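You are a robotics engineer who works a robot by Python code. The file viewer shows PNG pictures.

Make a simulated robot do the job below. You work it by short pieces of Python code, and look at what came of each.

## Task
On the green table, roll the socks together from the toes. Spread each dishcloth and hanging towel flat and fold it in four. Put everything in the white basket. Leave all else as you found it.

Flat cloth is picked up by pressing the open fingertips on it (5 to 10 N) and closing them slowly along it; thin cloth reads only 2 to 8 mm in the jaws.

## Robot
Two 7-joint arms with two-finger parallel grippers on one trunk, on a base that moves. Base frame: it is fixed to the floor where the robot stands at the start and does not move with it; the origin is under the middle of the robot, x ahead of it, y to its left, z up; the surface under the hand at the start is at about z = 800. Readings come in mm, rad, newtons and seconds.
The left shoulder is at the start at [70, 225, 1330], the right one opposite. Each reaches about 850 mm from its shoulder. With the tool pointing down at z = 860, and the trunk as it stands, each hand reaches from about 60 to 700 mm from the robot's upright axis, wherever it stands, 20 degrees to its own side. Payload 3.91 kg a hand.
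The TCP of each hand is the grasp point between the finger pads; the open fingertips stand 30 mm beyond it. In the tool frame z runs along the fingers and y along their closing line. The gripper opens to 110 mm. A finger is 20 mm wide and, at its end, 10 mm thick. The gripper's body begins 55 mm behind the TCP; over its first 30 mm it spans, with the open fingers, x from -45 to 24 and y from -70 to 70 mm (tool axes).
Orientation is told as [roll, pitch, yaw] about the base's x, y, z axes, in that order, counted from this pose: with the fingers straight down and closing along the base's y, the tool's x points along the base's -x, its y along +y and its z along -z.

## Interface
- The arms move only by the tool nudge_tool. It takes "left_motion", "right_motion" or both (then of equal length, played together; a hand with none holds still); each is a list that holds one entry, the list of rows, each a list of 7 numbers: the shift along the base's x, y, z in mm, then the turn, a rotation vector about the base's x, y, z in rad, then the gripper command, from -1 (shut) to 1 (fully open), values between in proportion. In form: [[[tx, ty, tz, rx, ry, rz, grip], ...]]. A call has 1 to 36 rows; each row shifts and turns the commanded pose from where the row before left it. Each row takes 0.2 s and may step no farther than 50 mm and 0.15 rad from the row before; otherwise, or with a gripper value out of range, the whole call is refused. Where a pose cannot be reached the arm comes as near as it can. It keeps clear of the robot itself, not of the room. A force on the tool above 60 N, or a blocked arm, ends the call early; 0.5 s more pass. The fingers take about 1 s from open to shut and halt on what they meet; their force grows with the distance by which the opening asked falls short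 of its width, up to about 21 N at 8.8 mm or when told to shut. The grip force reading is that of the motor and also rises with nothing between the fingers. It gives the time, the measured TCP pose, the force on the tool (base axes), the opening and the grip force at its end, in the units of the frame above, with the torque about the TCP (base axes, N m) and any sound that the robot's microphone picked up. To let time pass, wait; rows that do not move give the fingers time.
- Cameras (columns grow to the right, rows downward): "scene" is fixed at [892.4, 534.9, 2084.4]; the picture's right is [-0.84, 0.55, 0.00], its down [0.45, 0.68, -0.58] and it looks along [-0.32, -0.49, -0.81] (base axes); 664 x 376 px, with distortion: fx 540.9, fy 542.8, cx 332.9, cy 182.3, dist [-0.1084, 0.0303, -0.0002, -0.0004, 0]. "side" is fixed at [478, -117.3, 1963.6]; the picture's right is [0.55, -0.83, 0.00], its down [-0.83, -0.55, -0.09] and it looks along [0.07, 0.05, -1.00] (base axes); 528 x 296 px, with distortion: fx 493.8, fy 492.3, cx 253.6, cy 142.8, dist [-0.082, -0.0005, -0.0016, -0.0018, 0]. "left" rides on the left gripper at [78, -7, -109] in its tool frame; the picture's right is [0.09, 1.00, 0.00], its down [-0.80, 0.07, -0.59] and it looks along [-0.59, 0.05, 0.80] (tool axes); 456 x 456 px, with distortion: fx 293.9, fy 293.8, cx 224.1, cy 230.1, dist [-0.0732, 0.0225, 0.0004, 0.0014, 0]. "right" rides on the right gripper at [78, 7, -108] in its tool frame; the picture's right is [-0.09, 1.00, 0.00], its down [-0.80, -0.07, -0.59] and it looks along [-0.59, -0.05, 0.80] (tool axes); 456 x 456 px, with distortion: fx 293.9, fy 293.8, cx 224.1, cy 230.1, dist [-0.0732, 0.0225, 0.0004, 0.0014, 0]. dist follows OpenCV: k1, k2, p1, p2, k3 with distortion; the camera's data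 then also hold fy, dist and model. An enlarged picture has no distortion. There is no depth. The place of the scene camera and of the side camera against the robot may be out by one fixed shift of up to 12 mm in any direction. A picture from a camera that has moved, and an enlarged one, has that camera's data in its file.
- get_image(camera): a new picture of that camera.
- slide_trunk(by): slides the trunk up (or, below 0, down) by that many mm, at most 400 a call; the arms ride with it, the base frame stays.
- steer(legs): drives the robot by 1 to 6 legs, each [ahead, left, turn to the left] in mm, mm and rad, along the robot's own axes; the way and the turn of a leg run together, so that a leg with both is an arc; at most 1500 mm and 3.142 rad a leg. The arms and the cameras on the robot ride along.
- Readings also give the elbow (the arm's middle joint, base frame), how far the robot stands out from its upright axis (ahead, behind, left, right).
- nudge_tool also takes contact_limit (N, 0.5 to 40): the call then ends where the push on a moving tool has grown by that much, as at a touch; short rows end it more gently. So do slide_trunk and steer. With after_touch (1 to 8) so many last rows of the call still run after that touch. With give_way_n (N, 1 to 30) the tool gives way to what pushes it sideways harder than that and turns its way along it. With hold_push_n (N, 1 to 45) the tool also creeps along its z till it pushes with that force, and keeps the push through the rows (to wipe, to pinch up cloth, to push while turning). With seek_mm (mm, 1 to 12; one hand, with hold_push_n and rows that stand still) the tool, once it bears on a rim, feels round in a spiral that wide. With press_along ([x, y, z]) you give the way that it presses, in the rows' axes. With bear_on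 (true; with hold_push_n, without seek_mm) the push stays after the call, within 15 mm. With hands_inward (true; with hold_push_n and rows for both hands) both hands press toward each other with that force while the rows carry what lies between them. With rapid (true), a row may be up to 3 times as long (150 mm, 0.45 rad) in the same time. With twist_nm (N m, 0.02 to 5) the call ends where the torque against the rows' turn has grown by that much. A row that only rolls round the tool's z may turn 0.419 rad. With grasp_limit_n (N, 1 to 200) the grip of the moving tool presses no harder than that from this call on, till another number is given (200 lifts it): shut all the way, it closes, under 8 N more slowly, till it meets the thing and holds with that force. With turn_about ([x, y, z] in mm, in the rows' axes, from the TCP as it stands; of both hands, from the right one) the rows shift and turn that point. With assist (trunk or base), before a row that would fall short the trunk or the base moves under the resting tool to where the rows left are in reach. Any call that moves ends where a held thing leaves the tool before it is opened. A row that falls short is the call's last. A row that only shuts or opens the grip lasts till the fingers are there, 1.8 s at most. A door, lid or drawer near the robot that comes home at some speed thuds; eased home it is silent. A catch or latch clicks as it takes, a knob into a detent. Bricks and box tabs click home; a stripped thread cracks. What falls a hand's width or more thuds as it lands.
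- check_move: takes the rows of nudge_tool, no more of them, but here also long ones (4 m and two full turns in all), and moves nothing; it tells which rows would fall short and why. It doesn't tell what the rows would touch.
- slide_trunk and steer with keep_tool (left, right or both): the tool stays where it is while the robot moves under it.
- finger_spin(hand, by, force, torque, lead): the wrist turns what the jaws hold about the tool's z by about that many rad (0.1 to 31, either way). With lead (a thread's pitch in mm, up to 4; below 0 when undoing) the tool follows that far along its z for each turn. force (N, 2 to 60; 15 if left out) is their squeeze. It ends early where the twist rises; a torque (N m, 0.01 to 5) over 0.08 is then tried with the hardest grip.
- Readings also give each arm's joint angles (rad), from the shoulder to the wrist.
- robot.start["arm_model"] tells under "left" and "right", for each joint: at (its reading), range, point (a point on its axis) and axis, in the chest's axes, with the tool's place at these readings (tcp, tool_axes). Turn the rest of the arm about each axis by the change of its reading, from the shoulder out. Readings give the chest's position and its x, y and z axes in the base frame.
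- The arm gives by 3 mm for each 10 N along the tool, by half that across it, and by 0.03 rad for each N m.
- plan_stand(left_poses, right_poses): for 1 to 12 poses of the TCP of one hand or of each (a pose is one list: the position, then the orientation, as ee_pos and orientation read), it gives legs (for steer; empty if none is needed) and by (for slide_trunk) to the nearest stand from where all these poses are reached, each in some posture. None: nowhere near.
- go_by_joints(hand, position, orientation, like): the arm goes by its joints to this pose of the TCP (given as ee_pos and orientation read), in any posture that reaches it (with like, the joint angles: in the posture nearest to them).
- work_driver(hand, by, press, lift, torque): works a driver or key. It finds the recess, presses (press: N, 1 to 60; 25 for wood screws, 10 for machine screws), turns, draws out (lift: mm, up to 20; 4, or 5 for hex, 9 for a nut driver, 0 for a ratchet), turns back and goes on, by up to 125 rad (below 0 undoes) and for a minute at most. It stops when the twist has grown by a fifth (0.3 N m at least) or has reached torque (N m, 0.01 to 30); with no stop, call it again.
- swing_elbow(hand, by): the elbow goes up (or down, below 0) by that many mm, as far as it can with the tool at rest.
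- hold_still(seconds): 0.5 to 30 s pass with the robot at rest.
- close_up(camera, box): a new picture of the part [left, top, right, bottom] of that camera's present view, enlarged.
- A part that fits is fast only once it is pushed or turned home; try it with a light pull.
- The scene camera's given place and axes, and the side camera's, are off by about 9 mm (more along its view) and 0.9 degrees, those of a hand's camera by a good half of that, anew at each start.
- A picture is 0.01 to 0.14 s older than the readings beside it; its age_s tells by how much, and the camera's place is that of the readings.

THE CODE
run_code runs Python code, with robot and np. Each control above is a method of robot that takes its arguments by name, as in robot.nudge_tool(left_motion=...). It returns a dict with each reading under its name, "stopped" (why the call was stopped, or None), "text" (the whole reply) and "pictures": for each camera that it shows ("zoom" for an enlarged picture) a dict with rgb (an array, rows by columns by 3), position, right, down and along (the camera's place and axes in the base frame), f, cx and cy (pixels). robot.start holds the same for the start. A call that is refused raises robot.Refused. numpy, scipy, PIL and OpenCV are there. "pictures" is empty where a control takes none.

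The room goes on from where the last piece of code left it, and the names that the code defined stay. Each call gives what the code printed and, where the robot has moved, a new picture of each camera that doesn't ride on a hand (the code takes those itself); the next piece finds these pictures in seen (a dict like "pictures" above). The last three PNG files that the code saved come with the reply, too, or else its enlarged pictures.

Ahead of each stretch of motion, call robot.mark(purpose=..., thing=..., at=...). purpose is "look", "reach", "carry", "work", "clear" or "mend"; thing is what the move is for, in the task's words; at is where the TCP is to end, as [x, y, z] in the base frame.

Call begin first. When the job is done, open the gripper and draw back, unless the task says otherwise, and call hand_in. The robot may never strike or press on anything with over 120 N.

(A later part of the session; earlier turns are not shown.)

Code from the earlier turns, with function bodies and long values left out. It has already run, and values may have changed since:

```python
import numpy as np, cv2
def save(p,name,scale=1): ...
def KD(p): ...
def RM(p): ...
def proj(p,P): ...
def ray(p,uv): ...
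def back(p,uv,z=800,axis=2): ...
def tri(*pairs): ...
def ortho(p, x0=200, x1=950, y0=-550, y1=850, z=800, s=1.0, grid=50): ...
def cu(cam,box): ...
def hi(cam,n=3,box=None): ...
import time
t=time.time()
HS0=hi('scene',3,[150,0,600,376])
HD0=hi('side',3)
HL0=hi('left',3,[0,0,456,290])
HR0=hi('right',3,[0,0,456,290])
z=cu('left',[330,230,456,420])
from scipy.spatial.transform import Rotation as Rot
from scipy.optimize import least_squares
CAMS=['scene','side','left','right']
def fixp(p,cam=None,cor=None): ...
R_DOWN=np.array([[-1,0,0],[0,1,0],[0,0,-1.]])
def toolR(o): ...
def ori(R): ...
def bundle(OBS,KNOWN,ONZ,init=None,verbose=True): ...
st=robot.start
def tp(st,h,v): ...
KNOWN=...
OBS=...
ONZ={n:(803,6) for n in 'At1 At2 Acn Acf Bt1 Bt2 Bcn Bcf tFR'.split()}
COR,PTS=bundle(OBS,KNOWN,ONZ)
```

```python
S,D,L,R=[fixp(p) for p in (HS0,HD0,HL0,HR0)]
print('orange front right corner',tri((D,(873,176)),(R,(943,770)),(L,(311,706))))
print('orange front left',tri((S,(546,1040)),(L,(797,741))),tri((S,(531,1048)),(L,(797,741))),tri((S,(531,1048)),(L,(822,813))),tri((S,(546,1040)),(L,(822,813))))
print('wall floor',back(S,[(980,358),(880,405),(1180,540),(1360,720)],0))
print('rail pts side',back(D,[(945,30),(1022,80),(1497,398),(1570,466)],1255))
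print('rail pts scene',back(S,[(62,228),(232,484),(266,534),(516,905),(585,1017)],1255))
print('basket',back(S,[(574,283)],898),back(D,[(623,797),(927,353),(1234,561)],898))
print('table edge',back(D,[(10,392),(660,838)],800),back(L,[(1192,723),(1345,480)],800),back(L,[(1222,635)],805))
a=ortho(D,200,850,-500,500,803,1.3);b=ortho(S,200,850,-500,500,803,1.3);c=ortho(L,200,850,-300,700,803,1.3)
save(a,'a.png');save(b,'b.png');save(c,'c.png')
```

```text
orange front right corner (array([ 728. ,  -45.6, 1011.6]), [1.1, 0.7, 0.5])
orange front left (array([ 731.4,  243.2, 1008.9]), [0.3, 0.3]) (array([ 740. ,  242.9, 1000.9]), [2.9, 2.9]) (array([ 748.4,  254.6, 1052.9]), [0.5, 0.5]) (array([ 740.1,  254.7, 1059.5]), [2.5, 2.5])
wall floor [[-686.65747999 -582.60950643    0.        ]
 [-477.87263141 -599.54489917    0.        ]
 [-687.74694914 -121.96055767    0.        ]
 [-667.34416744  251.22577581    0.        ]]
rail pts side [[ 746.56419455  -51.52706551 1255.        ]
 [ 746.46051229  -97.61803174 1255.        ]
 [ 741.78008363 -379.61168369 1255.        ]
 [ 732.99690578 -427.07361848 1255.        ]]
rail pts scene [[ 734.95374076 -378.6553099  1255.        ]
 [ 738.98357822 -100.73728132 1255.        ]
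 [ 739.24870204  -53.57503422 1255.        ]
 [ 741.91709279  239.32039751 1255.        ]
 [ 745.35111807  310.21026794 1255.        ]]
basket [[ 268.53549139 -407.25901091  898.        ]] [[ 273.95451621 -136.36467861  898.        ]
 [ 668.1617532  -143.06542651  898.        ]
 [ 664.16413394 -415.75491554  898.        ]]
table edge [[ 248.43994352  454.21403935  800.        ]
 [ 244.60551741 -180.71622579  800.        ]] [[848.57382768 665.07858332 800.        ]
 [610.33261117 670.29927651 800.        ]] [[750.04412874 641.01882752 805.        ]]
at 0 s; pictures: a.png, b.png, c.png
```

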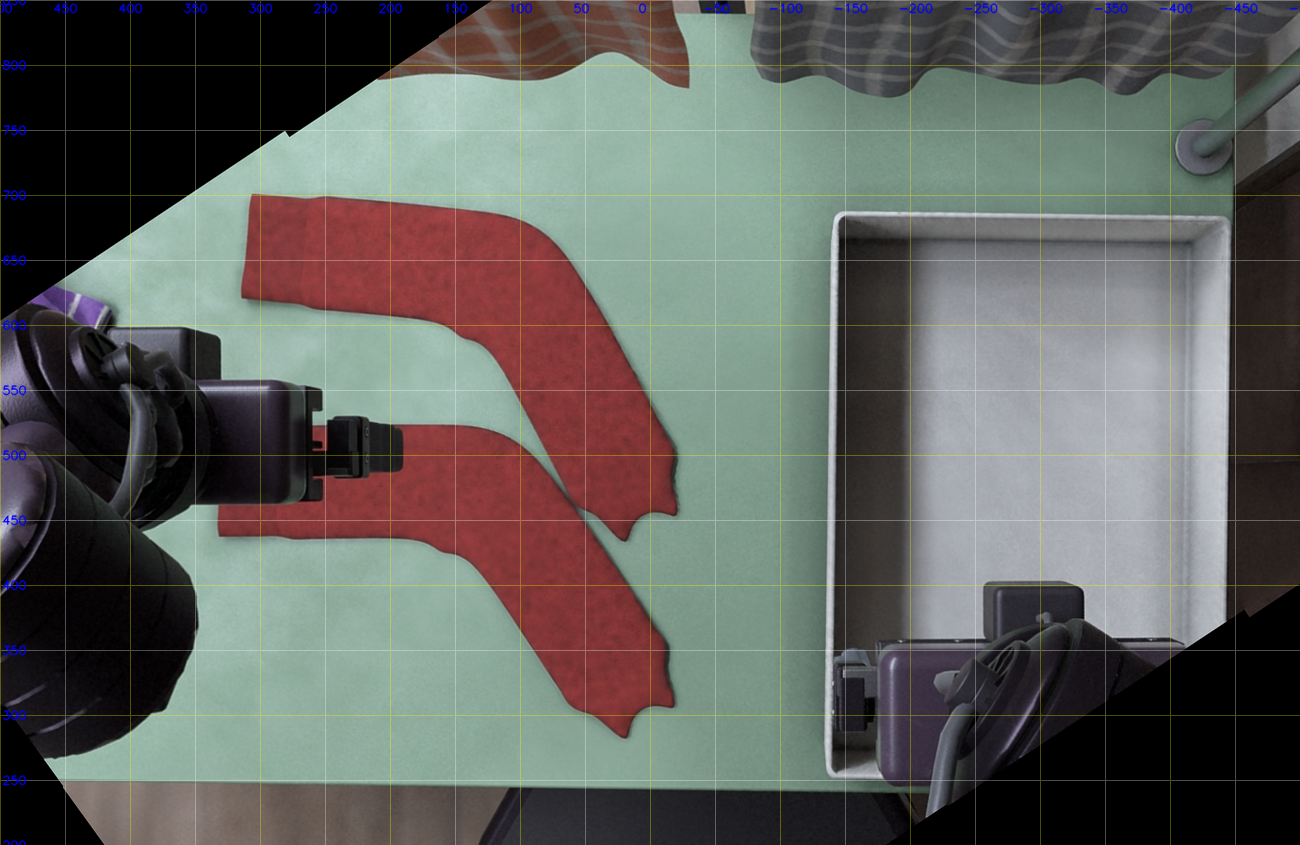

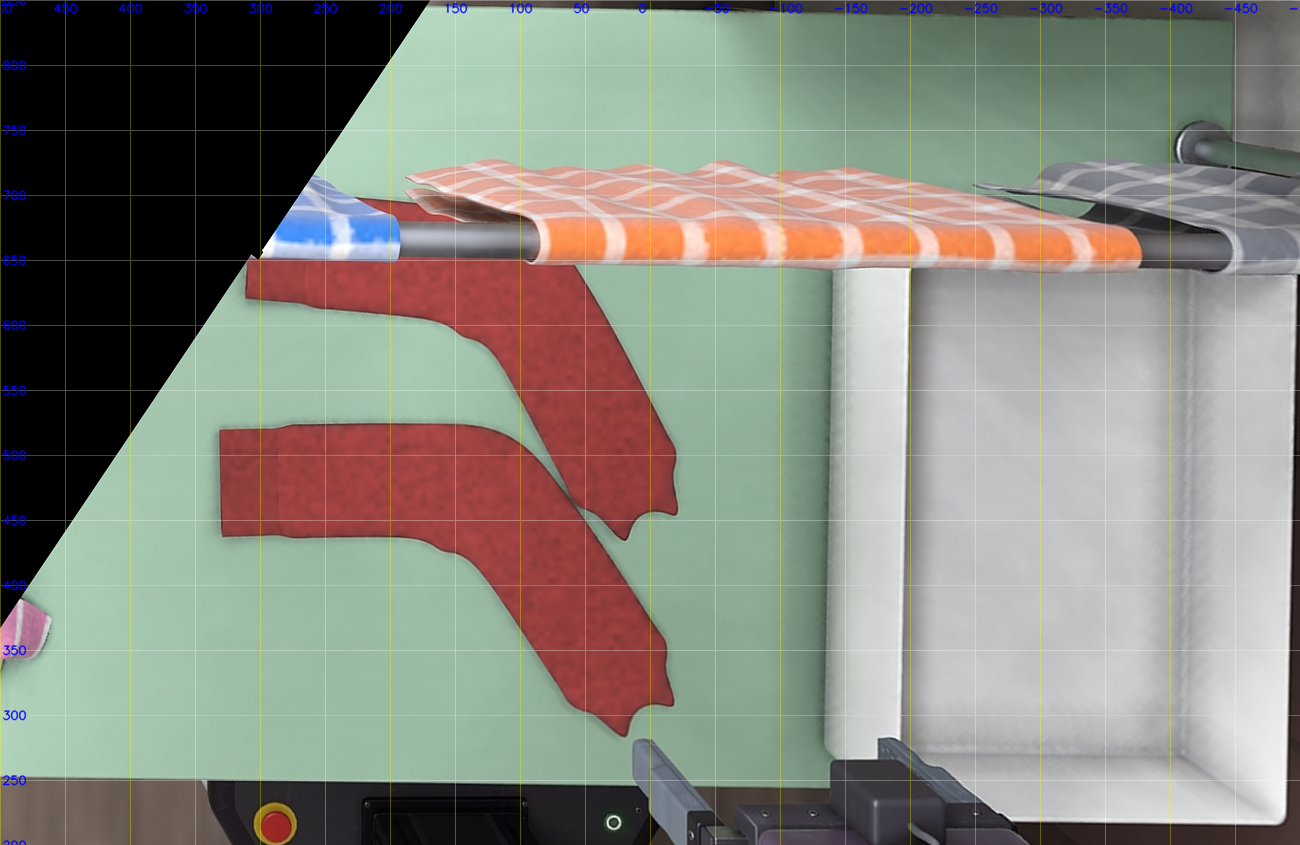

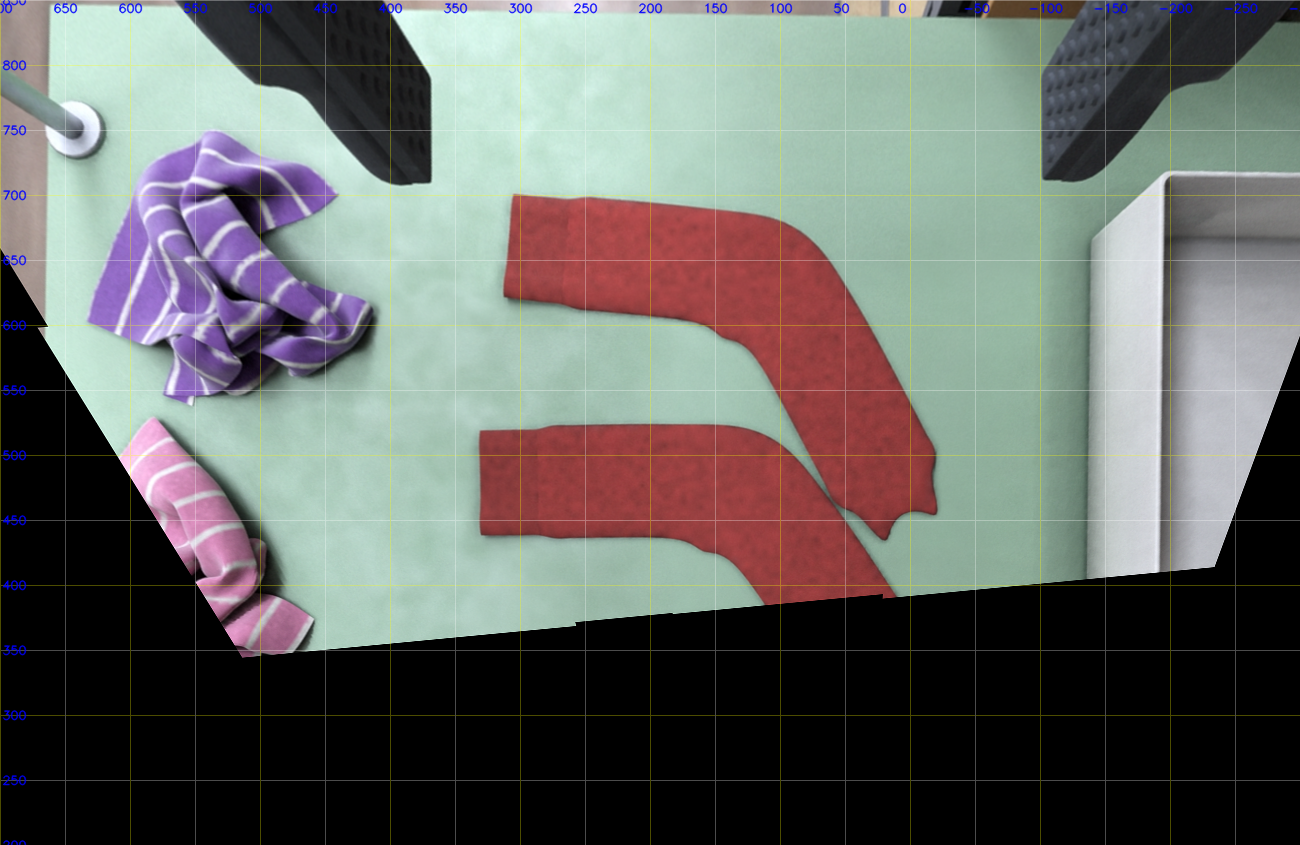

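```python
open('/workdir/runs/start0/h4.py','w').write('''
from scipy.spatial.transform import Slerp
from scipy.interpolate import PchipInterpolator
AM=robot.start['arm_model']
def chest(st): return np.array(st['chest position'],float),np.array(st['chest axes'],float).T
def fk(h,q,full=False):
    m=AM[h];R=np.eye(3);t=np.zeros(3);pts=[];axs=[]
    for i in range(7):
        a=np.array(m['axis'][i]);p=np.array(m['point'][i])
        pts.append(R@p+t);axs.append(R@a)
        Ri=Rot.from_rotvec(a/np.linalg.norm(a)*(q[i]-m['at'][i])).as_matrix()
        t=t+R@(p-Ri@p);R=R@Ri
    P=R@np.array(m['tcp'])+t;Rt=R@np.array(m['tool_axes']).T
    return (P,Rt,np.array(pts),np.array(axs)) if full else (P,Rt)
def ik(h,P,R,q0,cp,cR=np.eye(3),it=200,mg=0.03):
    P=cR.T@(np.array(P,float)-cp);R=cR.T@R
    rg=np.array(AM[h]['range']);q=np.clip(np.array(q0,float),rg[:,0]+mg,rg[:,1]-mg)
    def f(x):
        p,r=fk(h,x);return np.r_[p-P,200*Rot.from_matrix(r@R.T).as_rotvec(),0.5*(x-q)]
    s=least_squares(f,q,bounds=(rg[:,0]+mg-1e-6,rg[:,1]-mg+1e-6),max_nfev=it)
    return s.x,float(np.linalg.norm(s.fun[:6]))
def Rt(yaw=0,pitch=0,roll=0):
    # degrees. yaw about base z; pitch>0: fingers lean away from the camera side (ahead at yaw 0); roll>0: fingers lean to tool +y
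    return Rot.from_euler('z',yaw,degrees=True).as_matrix()@Rot.from_euler('y',-pitch,degrees=True).as_matrix()@Rot.from_euler('x',roll,degrees=True).as_matrix()@R_DOWN
def G(mm): return float(np.clip(mm/55-1,-1,1))
class Z: pass
if 'Q' not in globals():
    Q=Z();Q.st=robot.start;Q.g={'left':1.0,'right':1.0}
def pose(h,st=None):
    st=st or Q.st
    return np.array(st[h+'_ee_pos'],float),toolR(st[h+'_orientation'])
def tip(h): 
    p,R=pose(h);return p+R[:,2]*30
def W(t,R=None,g=None,n=None):
    # way point given by the middle between the finger tips
    return dict(t=None if t is None else np.array(t,float),R=R,g=g,n=n)
def fill(h,wps,start=None):
    if start is None: p,R=pose(h);t=p+30*R[:,2];g=Q.g[h]
    else: t,R,g=start
    T=[t];RR=[R];GG=[g]
    for w in wps:
        T.append(T[-1] if w['t'] is None else w['t']);RR.append(RR[-1] if w['R'] is None else w['R']);GG.append(GG[-1] if w['g'] is None else G(w['g']))
    return np.array(T),RR,np.array(GG)
def plan(left=None,right=None,v=40,w=0.12,smooth=True,ease=True):
    H={h:x for h,x in (('left',left),('right',right)) if x}
    F={h:fill(h,x) for h,x in H.items()}
    K=len(next(iter(H.values())));assert all(len(x)==K for x in H.values())
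    dur=[]
    for k in range(K):
        d=0.5
        for h,(T,RR,GG) in F.items():
            a=Rot.from_matrix(RR[k+1]@RR[k].T).magnitude()
            d=max(d,np.linalg.norm((T[k+1]-30*RR[k+1][:,2])-(T[k]-30*RR[k][:,2]))/v,a/w,H[h][k]['n'] or 0)
        dur.append(d)
    ts=np.r_[0,np.cumsum(dur)]
    N=int(np.ceil(ts[-1]-1e-6))+(1 if ease and ts[-1]>3 else 0)
    for _ in range(60):
        wt=np.ones(N)
        if ease and N>=4: wt[0]=0.6;wt[-1]=0.45
        s=np.r_[0,np.cumsum(wt)]/wt.sum()*ts[-1];s[-1]=ts[-1]
        out={};ok=True;path={}
        for h,(T,RR,GG) in F.items():
            t=PchipInterpolator(ts,T)(s) if smooth and K>1 else np.stack([np.interp(s,ts,T[:,i]) for i in range(3)],1)
            Rs=Slerp(ts,Rot.from_matrix(np.array(RR)))(s);g=np.interp(s,ts,GG)
            P=t-30*Rs.as_matrix()[:,:,2]
            d=np.diff(P,axis=0);r=(Rs[1:]*Rs[:-1].inv()).as_rotvec()
            if np.linalg.norm(d,axis=1).max()>49.5 or np.linalg.norm(r,axis=1).max()>0.148: ok=False
            out[h]=np.c_[d,r,np.clip(g[1:],-1,1)].tolist();path[h]=(P,Rs)
        if ok: break
        N+=1
    Q.path=path
    return out
def show(r=None):
    r=r or Q.st
    print('t',r['t'],'stopped:',r['stopped'])
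    for h in ('left','right'):
        p,R=pose(h,r)
        print(' ',h[0].upper(),'tip',(p+30*R[:,2]).round(1),'rpy',np.degrees(r[h+'_orientation']).round(1),'F',r[h+'_ft_force'],'open',r[h+'_opening'],'gf',r[h+'_grasp_force'],'q',np.round(r[h+'_joint angles'],2),'el',r[h+'_elbow'])
    ex=[l for l in r['text'].split('\\n') if not l.startswith(('left_','right_','t:','trunk travel','robot x','stands out','chest '))]
    if ex: print('  ',' | '.join(ex))
def run(rows,quiet=False,**kw):
    N=len(next(iter(rows.values())));nc=int(np.ceil(N/36));b=np.linspace(0,N,nc+1).astype(int)
    for i,j in zip(b[:-1],b[1:]):
        r=robot.nudge_tool(**{h+'_motion':[x[i:j]] for h,x in rows.items()},**kw)
        Q.st=r
        for h,x in rows.items(): Q.g[h]=x[j-1][6]
        if r['stopped']: break
    if not quiet: show(r)
    return r
def chk(rows):
    N=len(next(iter(rows.values())))
    if N>36:
        k=int(np.ceil(N/36));r2={}
        for h,x in rows.items():
            x=np.array(x);o=[]
            for i in range(0,N,k):
                R=Rot.identity()
                for y in x[i:i+k]: R=Rot.from_rotvec(y[3:6])*R
                o.append(list(x[i:i+k,:3].sum(0))+list(R.as_rotvec())+[x[i:i+k][-1,6]])
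            r2[h]=o
        rows=r2
    r=robot.check_move(**{h+'_motion':[x] for h,x in rows.items()})
    print(N,'rows:',r['text']);return r
def mark(purpose,thing,h=None,at=None):
    if at is None: at=Q.path[h or next(iter(Q.path))][0][-1]
    robot.mark(purpose=purpose,thing=thing,at=[round(float(a),1) for a in at])
def go(purpose,thing,left=None,right=None,kw={},quiet=False,**k):
    rows=plan(left,right,**k);mark(purpose,thing)
    return run(rows,quiet,**kw)
def simq(h):
    P,Rs=Q.path[h];q=np.array(Q.st[h+'_joint angles']);cp,cR=chest(Q.st);worst=0
    for p,R in zip(P[1:],Rs[1:].as_matrix()):
        q,e=ik(h,p,R,q,cp,cR);worst=max(worst,e)
    pts=fk(h,q,True)[2]@cR.T+cp
    print(h,'q',q.round(2),'err',round(worst,1),'elbow',pts[3].round(0),'wrist',pts[5].round(0))
def pic(cam):
    p=robot.get_image(camera=cam)['pictures'][cam];p['cam']=cam;return fixp(p)
def hip(cam,n=3,box=None): return fixp(hi(cam,n,box))
''')
exec(open('/workdir/runs/start0/h4.py').read())
for h in ('left','right'):
    P,Rr,pts,ax=fk(h,AM[h]['at'],True);print(h,np.linalg.norm(pts[3]-pts[1]),np.linalg.norm(pts[5]-pts[3]),np.linalg.norm(P-pts[5]))
for yr in (-61,119):
    rows=plan(left=[W([600,280,950],Rt(-5,10)),W([660,285,805],Rt(-5,10))],right=[W([440,-30,1000],Rt(yr/2)),W([470,18,805],Rt(yr))])
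    chk(rows);simq('left');simq('right')
```

```text
left 300.70889577796 313.9521778870152 190.003815751158
right 300.62165590655644 305.138050724586 190.0026315607234
15 rows: right hand would fall short: row 4, 5, 6, 7, 8, 9, 10, 11, 12, 13, 14, 15 (row 4: joint 5, 7 at its end (1 is at the shoulder); short by 35.0 mm and 0.052 rad; another posture of the arm reaches the last pose; with assist the robot looks for a place from which the rows are in reach)
left q [ 1.35  0.23 -2.54  0.58 -0.53  0.51  2.32] err 0.0 elbow [ 354.  284. 1250.] wrist [ 622.  288. 1022.]
right q [-1.12  2.54  0.33  2.12  0.01 -0.22  2.97] err 272.9 elbow [ 304. -390. 1422.] wrist [ 361. -207. 1117.]
19 rows: right hand would fall short: row 5, 6, 7, 8, 9, 10, 11, 12, 13, 14, 15, 16, 17, 18 (row 5: joint 2, 5 at its end (1 is at the shoulder); short by 21.0 mm and 0.052 rad; another posture of the arm reaches the last pose; with assist the robot looks for a place from which the rows are in reach)
left q [ 1.35  0.23 -2.54  0.58 -0.53  0.51  2.32] err 0.0 elbow [ 354.  284. 1250.] wrist [ 622.  288. 1022.]
right q [-1.12  2.54  0.56  2.07 -0.34 -0.02  0.77] err 210.9 elbow [ 305. -387. 1425.] wrist [ 392. -177. 1149.]
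at 0 s; pictures: scene, side
```

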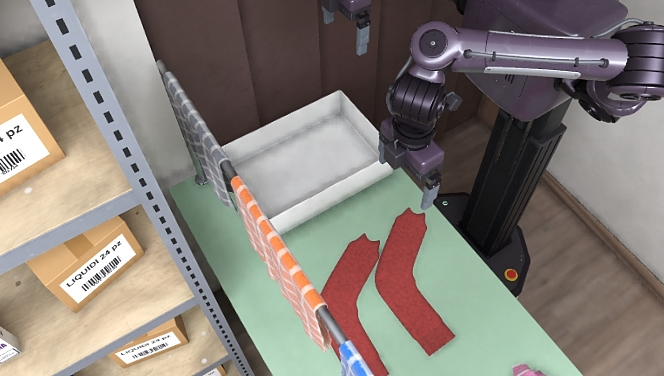

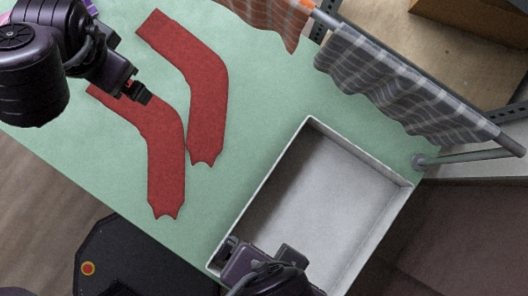

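```python
def sols(h,t,R,cp=None,n=40,seed=0):
    rng=np.random.default_rng(seed);rg=np.array(AM[h]['range']);cp=chest(Q.st)[0] if cp is None else np.array(cp,float)
    out=[]
    for i in range(n):
        q,e=ik(h,np.array(t)-30*R[:,2],R,rng.uniform(rg[:,0],rg[:,1]),cp,it=60)
        if e<2:
            m=np.minimum(q-rg[:,0],rg[:,1]-q);out.append((m[:6].min(),q,fk(h,q,True)[2][3]+cp))
    out.sort(key=lambda a:-a[0]);return out
for h,t,R in (('right',[470,18,805],Rt(119)),('right',[300,-20,805],Rt(0)),('left',[300,250,805],Rt(0))):
    print(h,t)
    for m,q,e in sols(h,t,R,n=30)[::2]: print('  ',round(m,2),q.round(2),e.round(0))
```

```text
right [470, 18, 805]
   0.37 [ 1.33 -0.03 -2.09  1.09 -1.01  0.01  0.68] [ 358. -198. 1251.]
   0.26 [ 1.12  0.04 -1.7   1.01 -1.21 -0.3   0.44] [ 340. -217. 1199.]
   0.24 [ 0.26 -0.16 -0.54  1.25  0.07 -1.56 -1.59] [ 162. -167. 1050.]
   0.19 [ 0.56 -0.07 -0.61  0.98 -1.27 -1.29 -0.25] [ 244. -193. 1087.]
   0.15 [ 0.93  0.05 -1.33  0.96 -1.32 -0.62  0.24] [ 315. -220. 1156.]
   0.11 [ 0.74  0.01 -0.95  0.94 -1.36 -0.97  0.03] [ 282. -211. 1118.]
right [300, -20, 805]
   0.41 [-0.2   0.14 -0.65  1.84 -0.24 -1.6   0.9 ] [  29. -255. 1034.]
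   0.38 [-0.07  0.16 -0.96  1.77  0.93 -1.62  0.04] [  63. -258. 1032.]
   0.27 [ 1.08  0.3  -1.86  1.73 -1.2  -0.52  2.97] [ 326. -294. 1189.]
   0.16 [ 1.53 -0.02 -2.4   1.8  -0.76 -0.2  -2.97] [ 369. -207. 1305.]
   0.03 [ 0.74  0.35 -1.45  1.68 -1.44 -0.79  2.8 ] [ 267. -308. 1119.]
   0.03 [ 0.74  0.35 -1.45  1.68 -1.44 -0.79  2.8 ] [ 267. -308. 1119.]
left [300, 250, 805]
   0.53 [ 1.09  1.08 -1.91  1.99 -0.93 -0.49  2.35] [ 208.  480. 1252.]
   0.36 [ 0.54  1.09 -1.25  1.96 -1.11 -0.61  2.21] [ 155.  483. 1202.]
   0.04 [-0.07  0.8  -0.41  1.91 -1.42 -0.88  1.98] [  73.  435. 1115.]
   0.03 [-0.09  0.78 -0.38  1.91 -1.44 -0.9   1.97] [  70.  431. 1111.]
   0.03 [-0.09  0.78 -0.38  1.91 -1.44 -0.9   1.97] [  70.  431. 1111.]
at 0 s; pictures: none, as the robot has not moved
```

```python
def hit_y(p,uv,y): return back(p,np.array(uv,float),y,axis=1).round(0)
for y in (-500,-550,-590,-620):
    print(y)
    print(' scene',[hit_y(S,u,y)[[0,2]].tolist() for u in [(270,10),(338,380),(510,10),(518,280),(692,10),(675,380)]])
    print(' side',[hit_y(D,u,y)[[0,2]].tolist() for u in [(1115,768),(1338,893),(1280,560),(1590,562)]])
    print(' right',[hit_y(R if isinstance(R,dict) else fixp(HR0),u,y)[[0,2]].tolist() for u in [(340,350),(15,610),(410,590),(300,835)]])
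```

```text
-500
 scene [[498.0, 1266.0], [503.0, 813.0], [273.0, 1169.0], [279.0, 829.0], [64.0, 1080.0], [52.0, 513.0]]
 side [[491.0, 636.0], [498.0, 1126.0], [718.0, 717.0], [724.0, 1173.0]]
 right [[486.0, 701.0], [486.0, 1132.0], [714.0, 714.0], [732.0, 1032.0]]
-550
 scene [[479.0, 1227.0], [484.0, 752.0], [243.0, 1126.0], [249.0, 769.0], [24.0, 1032.0], [11.0, 438.0]]
 side [[493.0, 465.0], [500.0, 1019.0], [749.0, 557.0], [755.0, 1071.0]]
 right [[512.0, 579.0], [512.0, 1081.0], [778.0, 594.0], [799.0, 965.0]]
-590
 scene [[463.0, 1196.0], [468.0, 703.0], [219.0, 1091.0], [225.0, 721.0], [-8.0, 993.0], [-22.0, 377.0]]
 side [[494.0, 328.0], [502.0, 933.0], [774.0, 428.0], [780.0, 990.0]]
 right [[534.0, 482.0], [533.0, 1040.0], [830.0, 499.0], [852.0, 912.0]]
-620
 scene [[452.0, 1173.0], [457.0, 667.0], [201.0, 1065.0], [207.0, 684.0], [-33.0, 965.0], [-47.0, 332.0]]
 side [[495.0, 225.0], [504.0, 868.0], [792.0, 332.0], [799.0, 929.0]]
 right [[549.0, 409.0], [549.0, 1010.0], [868.0, 427.0], [892.0, 871.0]]
at 0 s; pictures: none, as the robot has not moved
```

```python
def best(h,t,R,cp,seeds=None):
    rg=np.array(AM[h]['range']);b=None
    for s in seeds or [[1.3,.3,-2.0,1.2,-.9,0,q7] for q7 in (-2,0,2)]:
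        q,e=ik(h,np.array(t)-30*R[:,2],R,s,np.array(cp,float),it=60)
        if b is None or e<b[1]-0.5: b=(q,e)
    return b
for cz in (1330,1230):
  for bx in (0,):
    cp=[bx+5,150,cz];print('chest',cp)
    for h,t,Rr in (('right',[470,18,805],Rt(-61)),('right',[470,18,805],Rt(119)),('right',[315,10,805],Rt(-57)),('right',[315,10,805],Rt(123)),('left',[315,10,805],Rt(-57)),('left',[660,285,805],Rt(-5,10)),('right',[700,-20,805],Rt(90)),('right',[700,-20,805],Rt(90,0,-20)),('right',[550,-280,830],Rt(0)),('right',[480,300,805],Rt(0))):
        q,e=best(h,t,Rr,cp);print('  ',h,t,np.degrees(ori(Rr)).round(0),q.round(2),round(e),(fk(h,q,True)[2][3]+cp).round(0))
```

```text
chest [5, 150, 1330]
   right [470, 18, 805] [  0.   0. -61.] [ 1.45  0.36 -2.23  1.41 -0.86 -0.01 -2.56] 0 [ 353. -166. 1285.]
   right [470, 18, 805] [  0.   0. 119.] [ 1.04  0.49 -1.55  1.32 -1.22 -0.38  0.25] 0 [ 307. -199. 1194.]
   right [315, 10, 805] [  0.   0. -57.] [ 1.41  0.55 -2.27  1.92 -0.85 -0.38 -2.43] 0 [ 329. -218. 1277.]
   right [315, 10, 805] [  0.   0. 123.] [ 0.99  0.73 -1.74  1.89 -1.14 -0.57  0.49] 0 [ 268. -259. 1199.]
   left [315, 10, 805] [  0.   0. -57.] [ 0.97 -0.22 -1.71  1.14 -1.31 -0.53  1.91] 0 [ 306.  291. 1165.]
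   left [660, 285, 805] [  0. -10.  -5.] [ 1.07 -0.02 -0.88  0.16 -0.85 -0.63  1.16] 0 [ 340.  355. 1200.]
   right [700, -20, 805] [ 0.  0. 90.] [ 1.04 -0.07 -0.04  0.12  0.   -1.06 -1.48] 31 [ 338.  -51. 1196.]
   right [700, -20, 805] [-20.   0.  90.] [ 1.01  0.1  -0.96  0.33 -0.7  -0.55 -0.33] 0 [ 331.  -89. 1181.]
   right [550, -280, 830] [0. 0. 0.] [ 1.15  0.73 -1.53  0.72 -1.18 -0.02  1.55] 0 [ 287. -259. 1235.]
   right [480, 300, 805] [0. 0. 0.] [ 0.66 -0.37 -0.69  0.63 -0.64 -1.29  1.37] 5 [ 251.   46. 1123.]
chest [5, 150, 1230]
   right [470, 18, 805] [  0.   0. -61.] [ 1.63  0.48 -2.1   1.64 -1.07  0.02 -2.5 ] 0 [ 344. -199. 1237.]
   right [470, 18, 805] [  0.   0. 119.] [ 1.31  0.57 -1.65  1.57 -1.35 -0.22  0.48] 0 [ 325. -219. 1162.]
   right [315, 10, 805] [  0.   0. -57.] [ 1.56  0.68 -2.09  2.17 -1.13 -0.29 -2.29] 0 [ 314. -250. 1220.]
   right [315, 10, 805] [  0.   0. 123.] [ 1.33  0.76 -1.83  2.15 -1.3  -0.37  0.79] 0 [ 294. -266. 1172.]
   left [315, 10, 805] [  0.   0. -57.] [ 1.26 -0.22 -1.73  1.41 -1.44 -0.28  2.21] 0 [ 344.  291. 1139.]
   left [660, 285, 805] [  0. -10.  -5.] [ 1.28  0.19 -1.42  0.64 -1.22 -0.29  1.85] 0 [ 357.  414. 1148.]
   right [700, -20, 805] [ 0.  0. 90.] [ 1.18 -0.08 -0.03  0.12 -0.   -1.3  -1.48] 3 [ 355.  -50. 1137.]
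   right [700, -20, 805] [-20.   0.  90.] [ 1.13  0.3  -1.13  0.74 -1.04 -0.57  0.11] 0 [ 338. -146. 1115.]
   right [550, -280, 830] [0. 0. 0.] [ 1.39  0.88 -1.64  1.01 -1.33  0.02  1.7 ] 0 [ 273. -293. 1192.]
   right [480, 300, 805] [0. 0. 0.] [ 1.19 -0.37 -1.39  0.59 -1.42 -0.45  2.47] 5 [ 325.   53. 1134.]
at 0 s; pictures: none, as the robot has not moved
```

```python
robot.mark(purpose='reach',thing='socks',at=[495,283,1285])
r=robot.steer(legs=[[0,155,0]]);Q.st=r;show(r);print(r['robot x, y, heading'],r['chest position'],r['stands out'])
robot.mark(purpose='reach',thing='socks',at=[495,288,1225])
r=robot.slide_trunk(by=-60);Q.st=r;show(r);print(r['robot x, y, heading'],r['chest position'],r['stands out'])
cp,cR=chest(Q.st)
Rr=Rt(118);tgt=np.array([470,13,900])
q1,e=ik('right',tgt-30*Rr[:,2],Rr,[1.5,.5,-1.95,1.6,-1.05,0,.7],cp,cR);print(q1.round(2),e)
q0=np.array(r['right_joint angles'])
for s in np.linspace(0,1,11):
    P,Rx,pts,_=fk('right',q0+s*(q1-q0),True);print(round(s,1),(cR@P+cp).round(0),(cR@pts[3]+cp).round(0),(cR@pts[5]+cp).round(0))
```

```text
t 2.0 stopped: None
  L tip [ 494.8  289.8 1255.3] rpy [0.  0.1 0.1] F [2.1, -1.6, 1.7] open 109.9 gf 0.1 q [ 2.53  0.35 -2.25  1.61 -1.31  0.87  2.64] el [245.0, 466.0, 1559.0]
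  R tip [ 396.1  -45.  1309.2] rpy [0.  0.2 0.1] F [-2.0, -0.5, 0.2] open 109.9 gf 0.1 q [-0.25  2.56  0.82  1.93 -1.43  0.98  2.56] el [148.0, -225.0, 1577.0]
[-3.9, 150.4, -0.001] [4.8, 155.4, 1330.2] [550.0, 260.0, 390.0, 450.0]
t 3.3 stopped: None
  L tip [ 494.   287.4 1196.3] rpy [0.1 0.1 0.1] F [0.3, -0.4, 2.0] open 109.9 gf 0.0 q [ 2.53  0.35 -2.24  1.61 -1.31  0.87  2.63] el [245.0, 466.0, 1499.0]
  R tip [ 395.3  -46.9 1249.7] rpy [0.1 0.1 0.1] F [-0.8, 0.1, -0.6] open 109.9 gf 0.2 q [-0.25  2.56  0.83  1.93 -1.43  0.98  2.56] el [148.0, -225.0, 1517.0]
[-3.9, 150.2, -0.001] [4.1, 153.2, 1270.5] [550.0, 260.0, 390.0, 460.0]
[ 1.67  0.57 -1.96  1.71 -1.23  0.04  0.64] 0.0002700041000641615
0.0 [ 391.  -46. 1282.] [ 147. -225. 1517.] [ 390.  -47. 1472.]
0.1 [ 407. -139. 1289.] [ 100. -276. 1489.] [ 383. -159. 1477.]
0.2 [ 407. -213. 1265.] [  66. -318. 1443.] [ 367. -254. 1447.]
0.3 [ 408. -254. 1214.] [  52. -349. 1385.] [ 360. -316. 1387.]
0.4 [ 417. -253. 1149.] [  61. -367. 1325.] [ 369. -336. 1313.]
0.5 [ 433. -214. 1086.] [  90. -371. 1272.] [ 396. -315. 1243.]
0.6 [ 449. -149. 1035.] [ 137. -362. 1234.] [ 429. -259. 1189.]
0.7 [457. -76. 997.] [ 193. -340. 1217.] [ 457. -182. 1155.]
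0.8 [456. -15. 968.] [ 249. -307. 1222.] [ 472. -100. 1137.]
0.9 [456.  17. 944.] [ 297. -266. 1247.] [ 473.  -32. 1127.]
1.0 [470.  13. 930.] [ 331. -218. 1289.] [ 470.   13. 1120.]
at 3 s; pictures: scene, side
```

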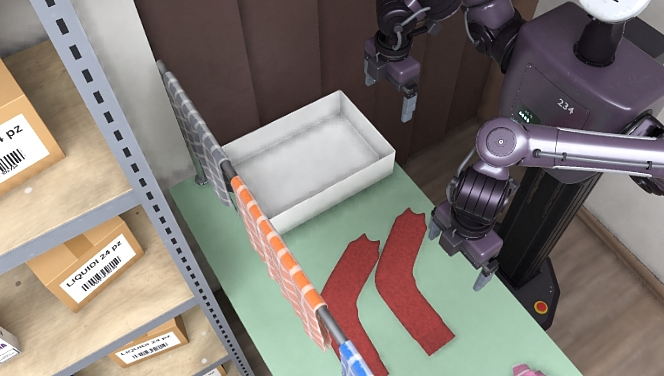

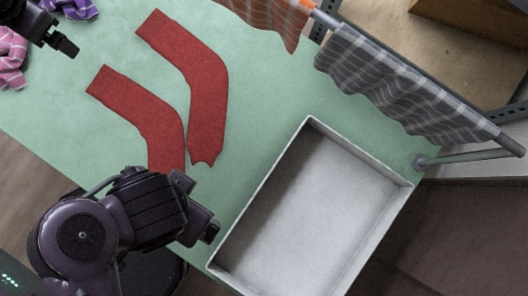

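```python
HL1=hi('left',3,[0,0,456,290]);HR1=hi('right',3,[0,0,456,290])
Rr=Rt(118);tgt=np.array([474,15,880]);P=tgt-30*Rr[:,2]
robot.mark(purpose='reach',thing='socks',at=P.tolist())
r=robot.go_by_joints(hand='right',position=P.tolist(),orientation=ori(Rr).tolist(),like=[1.6,0.55,-1.95,1.68,-1.2,0.03,0.62]);Q.st=r;show(r)
HR2=hi('right',2)
save(HL1,'a.png');save(HR1,'b.png');save(HR2,'c.png')
```

```text
t 9.3 stopped: None
  L tip [ 494.7  287.5 1195.5] rpy [0.1 0.1 0.1] F [-0.4, 0.9, 2.3] open 109.9 gf 0.0 q [ 2.53  0.35 -2.24  1.61 -1.31  0.86  2.64] el [245.0, 467.0, 1499.0]
  R tip [473.3  15.4 879.6] rpy [ 1.000e-01 -3.000e-01  1.182e+02] F [0.3, -1.7, -0.2] open 109.9 gf 0.0 q [ 1.59  0.57 -1.92  1.68 -1.24 -0.02  0.61] el [332.0, -218.0, 1270.0]
at 9 s; pictures: scene, side, a.png, b.png, c.png
```

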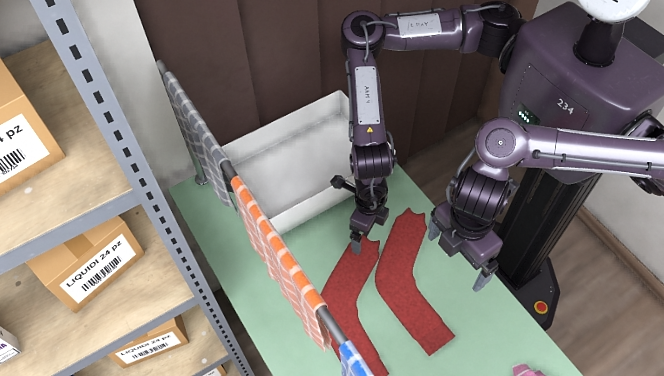

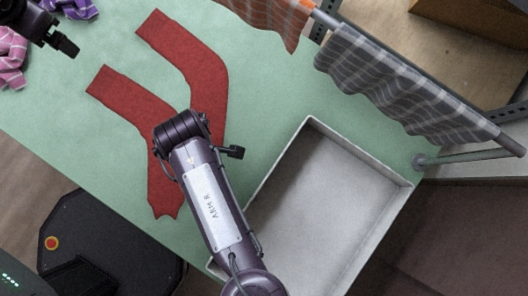

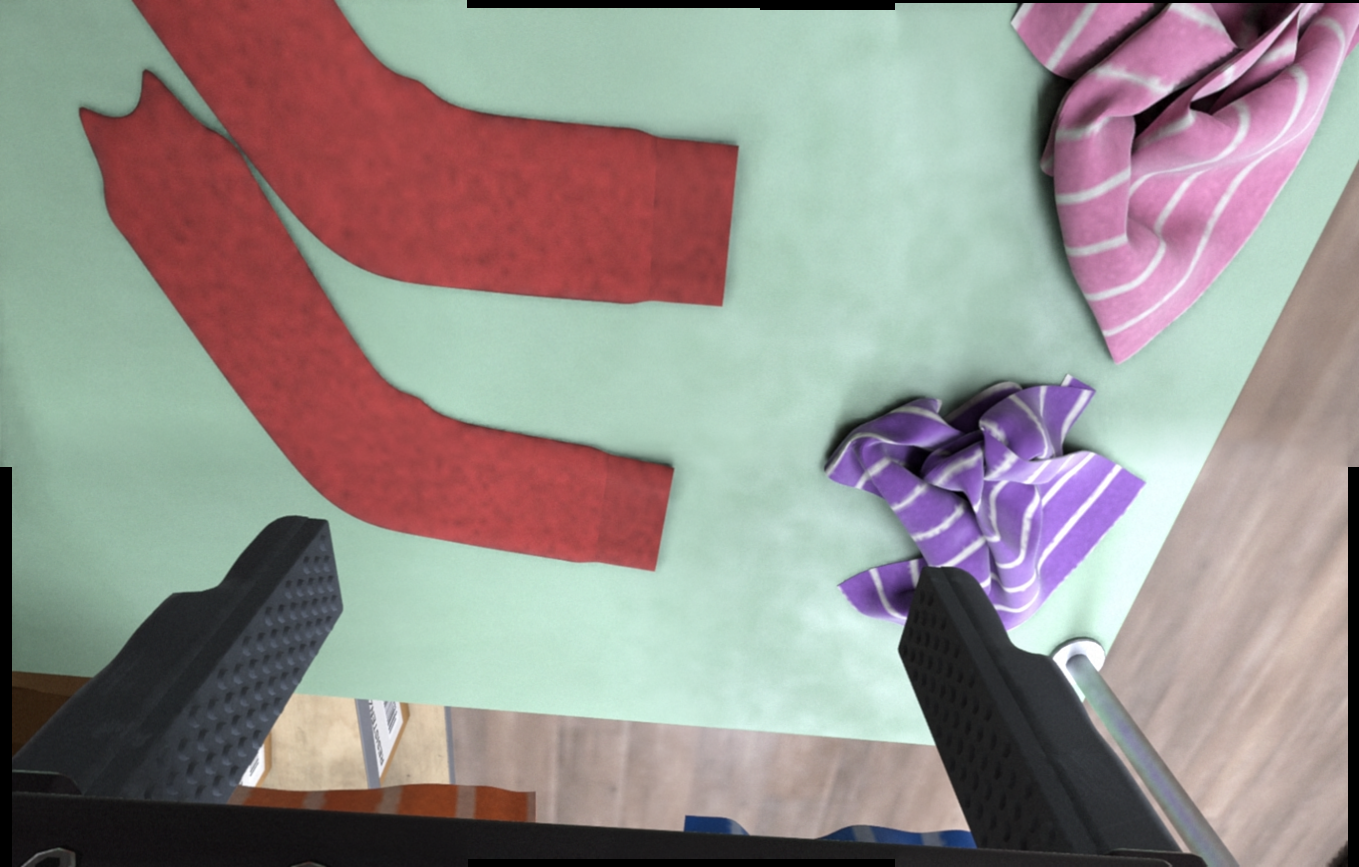

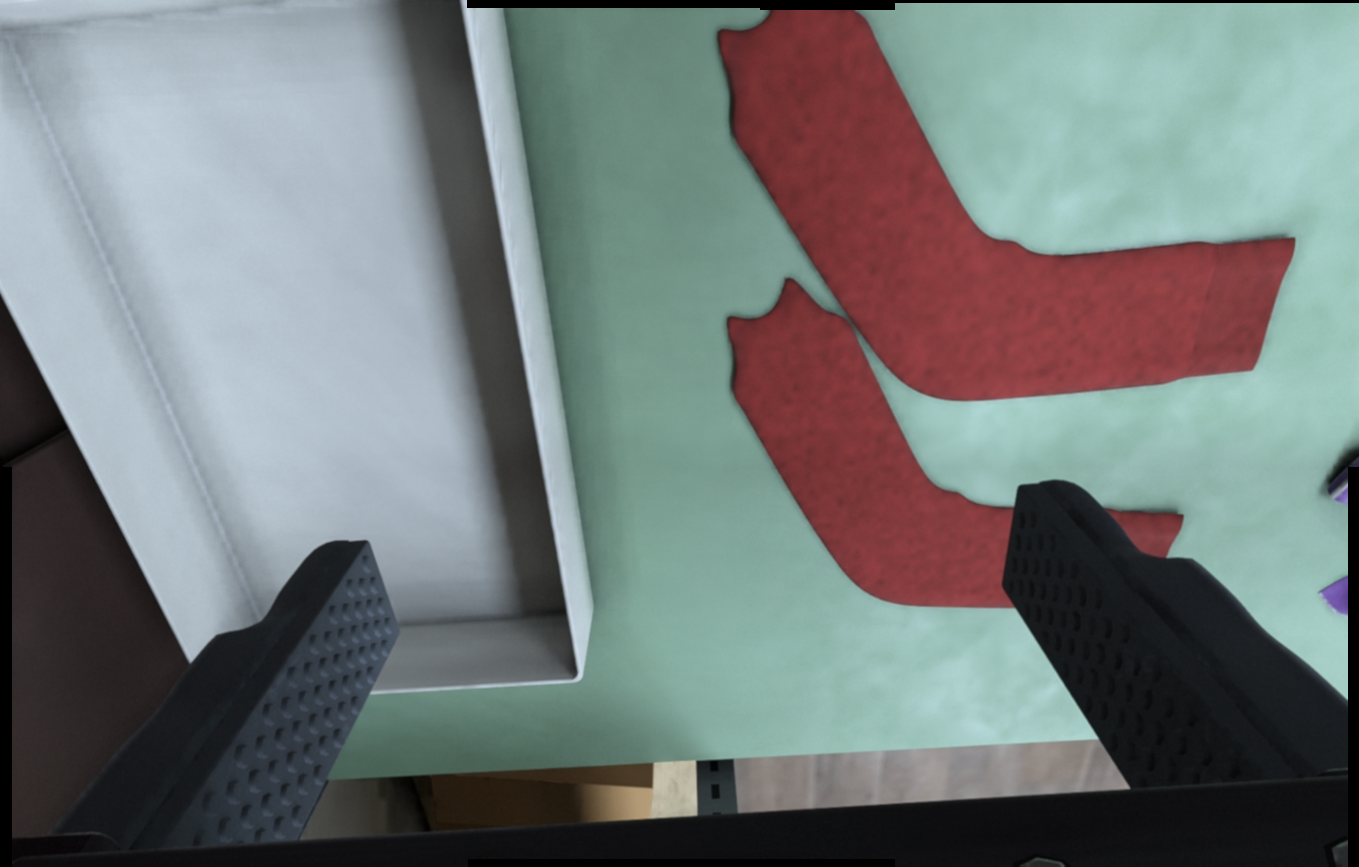

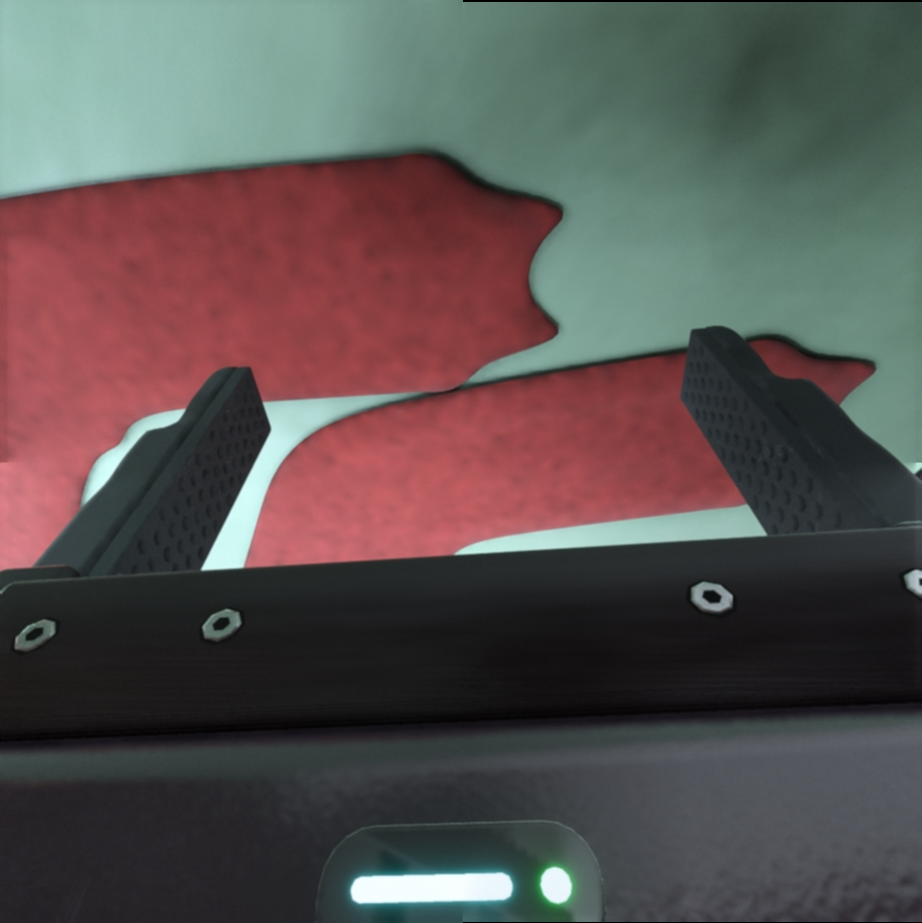

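```python
OBS+= [(HL1,dict(Bt1=(80,108),Bt2=(146,70),Acn=(738,146),Acf=(722,306),Bcn=(673,466),Bcf=(655,571),pu1=(1144,481),pu2=(838,585),pk1=(1119,363),pk2=(1012,23))),
(HR1,dict(At1=(718,31),Bt1=(727,317),Bt2=(788,278),Acn=(1295,238),Acf=(1255,370),Bcn=(1183,515),bFL=(580,680),pu2=(1319,593))),
(HR2,dict(Bt1=(563,211),Bt2=(558,331),At1=(876,365)))]
OBS[2][1].update(pu1=(1306,467),pu2=(1013,565),pk1=(1295,359),pk2=(1239,60))
COR,PTS=bundle(OBS,KNOWN,ONZ)
RL=Rt(-5,12)
rows=plan(left=[W([560,290,1000],Rt(-3,6),70),W([648,290,868],RL,36)]);chk(rows);simq('left')
mark('reach','socks');run(rows)
HL2=hi('left',2);save(HL2,'a.png')
```

```text
resid 0 scene Lp [-2.8  0. ]
  resid 0 scene Lm [ 4.5 -0.8]
  resid 1 side Lm [ 1.9 -2.5]
  resid 2 left La [ 2.9 -1.9]
  resid 2 left Lb [3.6 6. ]
  resid 2 left Lc [-5.4 -4. ]
  resid 2 left Ld [-6.3  1.2]
  resid 3 right Ra [2.5 0. ]
  resid 3 right Rb [4.2 5.9]
  resid 3 right Rc [-5.1  1.3]
  resid 3 right Rd [-6.8  6.8]
scene [ 1.22  0.38 -0.82] [-8.8  4.4 24.5]
side [ 0.72 -0.17  0.05] [-0.8 -2.8  7. ]
left [-0.22 -0.32 -0.21] [ 7.4 -0.  -2.4]
right [-0.14  0.41 -0.11] [-3.5  3.1 11.2]
Acf [517.4 332.3 804.9]
Acn [437.5 330.5 806.6]
At1 [304.9 -17.2 800.8]
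At2 [280.4  20.2 800.8]
Bcf [698.3 305.6 805. ]
Bcn [619.7 312.1 806.1]
Bt1 [452.2 -19.2 800.5]
Bt2 [432.4  20.5 801.2]
bFL [ 664.4 -142.1  900.5]
bFR [ 661.1 -415.9  895.6]
pk1 [529.1 584.  802.6]
pk2 [374.2 460.4 806.8]
postR [ 734.8 -425.7  794.8]
pu1 [600.8 629.5 807.9]
pu2 [701.8 442.3 800.5]
railR [ 732.9 -430.2 1247.6]
tFR [ 828.4 -449.1  799.7]
11 rows: every row is in reach
left q [ 1.74  0.17 -2.45  1.1  -0.72  0.33  2.59] err 0.0 elbow [ 367.  416. 1306.] wrist [ 602.  294. 1083.]
t 12.7 stopped: None
  L tip [646.8 290.1 868.2] rpy [  0.1 -12.   -5.1] F [-0.1, -0.7, 2.1] open 35.6 gf 0.0 q [ 1.62  0.27 -2.14  1.07 -0.94  0.14  2.37] el [364.0, 443.0, 1277.0]
  R tip [473.5  15.3 879.7] rpy [ 1.000e-01 -3.000e-01  1.181e+02] F [-0.1, -1.8, 1.9] open 109.9 gf 0.0 q [ 1.59  0.57 -1.92  1.68 -1.23 -0.02  0.61] el [333.0, -218.0, 1272.0]
   left joints allow a turn about the tool's z of: [5.585, -4.014]
at 13 s; pictures: scene, side, a.png
```

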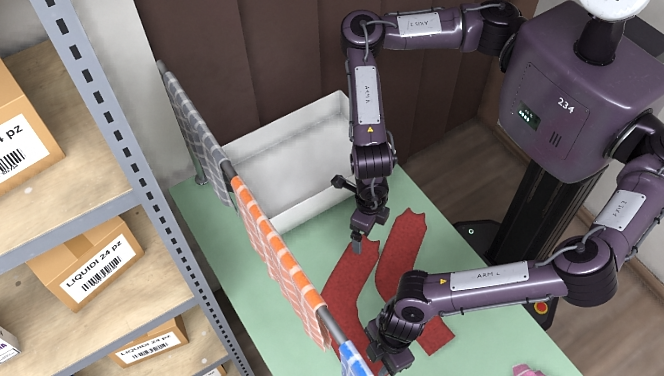

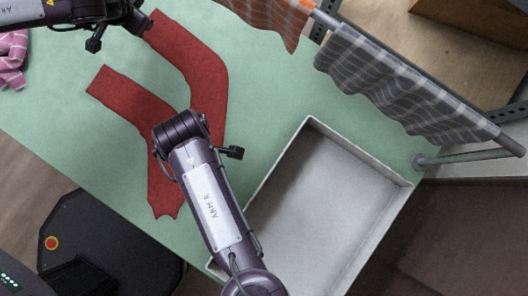

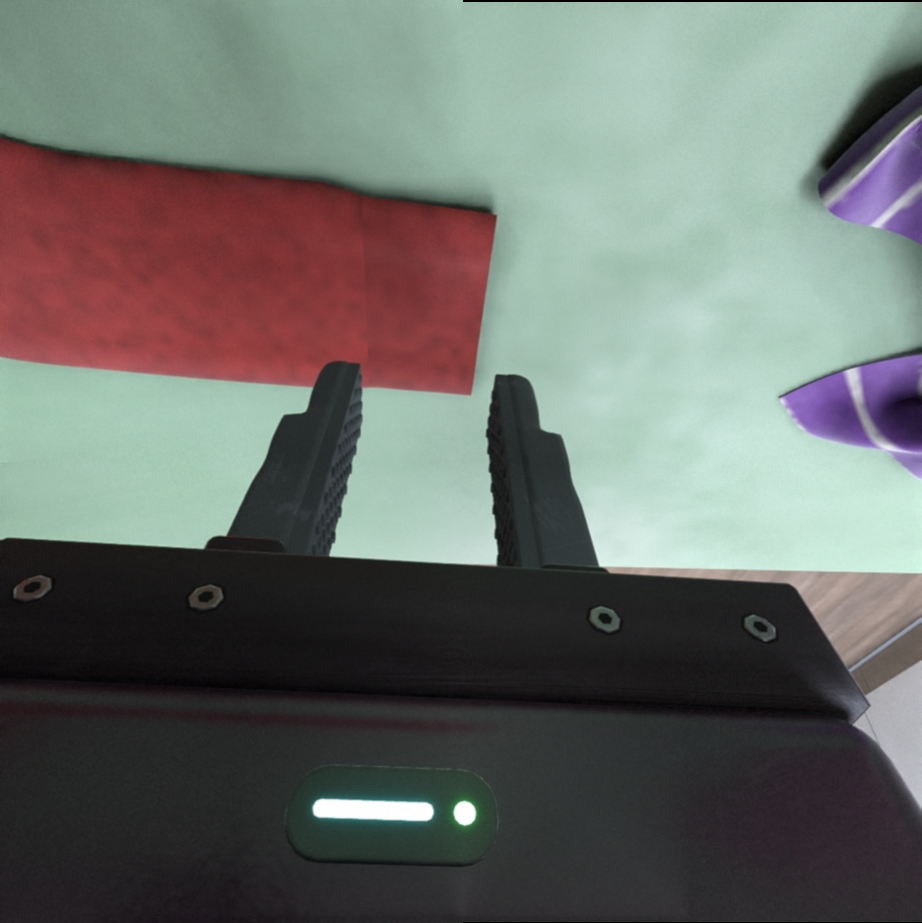

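```python
OBS+=[(HL2,dict(Bcn=(496,215),Bcf=(471,395),pu2=(779,398)))]
COR,PTS=bundle(OBS,KNOWN,ONZ,verbose=False)
for n in 'At1 At2 Acn Acf Bt1 Bt2 Bcn Bcf pu2'.split(): print(n,PTS[n].round(1))
def dirv(a): return np.array([np.cos(np.radians(a)),np.sin(np.radians(a)),0])
Bt=(PTS['Bt1']+PTS['Bt2'])/2;Bc=(PTS['Bcn']+PTS['Bcf'])/2
gR=Bt+40*dirv(28);gL=Bc-30*dirv(85)
print(gR,gL)
gR[2]=815;gL[2]=818
go('reach','socks',left=[W(gL,Rt(-5,12),40,n=5)],right=[W(gR,Rt(118),40)])
r=run({'left':[[0,0,-4,0,0,0,Q.g['left']]]*6,'right':[[0,0,-4,0,0,0,Q.g['right']]]*6},contact_limit=5)
save(pic('left'),'a.png',2);save(pic('right'),'b.png',2)
```

```text
At1 [305.2 -17.5 801.8]
At2 [280.7  20.  801.5]
Acn [438.2 330.3 806.9]
Acf [518.2 332.  805.2]
Bt1 [452.5 -19.7 802. ]
Bt2 [432.8  20.  802.5]
Bcn [620.8 311.8 806.7]
Bcf [699.5 305.3 805.3]
pu2 [703.6 441.9 800.6]
[477.96312009  18.92743251 802.22655885] [657.52236809 278.61601863 806.02385999]
t 14.4 stopped: None
  L tip [657.3 278.8 818.7] rpy [ -0.1 -12.2  -5.1] F [0.9, -0.2, 2.3] open 39.7 gf 0.0 q [ 1.49  0.17 -2.15  0.87 -0.88  0.16  2.33] el [367.0, 413.0, 1239.0]
  R tip [478.1  18.6 815.3] rpy [  0.    0.4 118.1] F [-0.1, 1.0, 1.5] open 40.0 gf 0.1 q [ 1.46  0.5  -1.96  1.54 -1.12 -0.09  0.55] el [339.0, -200.0, 1238.0]
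   left joints allow a turn about the tool's z of: [5.585, -3.491] | right joints allow a turn about the tool's z of: [2.618, -3.84]
t 16.0 stopped: stopped in row 6 (right hand): the force on the tool changed by as much as was asked; the commanded pose now lies on the row's line, as far along as the tool got
  L tip [658.3 278.4 804.9] rpy [ -0.1 -12.2  -5.1] F [-0.3, 1.3, 3.0] open 39.7 gf 0.0 q [ 1.45  0.15 -2.15  0.82 -0.86  0.16  2.31] el [366.0, 406.0, 1227.0]
  R tip [478.5  18.7 802.2] rpy [-1.000e-01  4.000e-01  1.181e+02] F [1.1, -1.7, 2.3] open 40.0 gf 0.0 q [ 1.44  0.49 -1.97  1.51 -1.1  -0.11  0.53] el [340.0, -197.0, 1230.0]
   left joints allow a turn about the tool's z of: [5.585, -3.491] | right joints allow a turn about the tool's z of: [2.618, -3.84] | stopped in row 6 (right hand): the force on the tool changed by as much as was asked; the commanded pose now lies on the row's line, as far along as the tool got
at 16 s; pictures: scene, side, a.png, b.png
```

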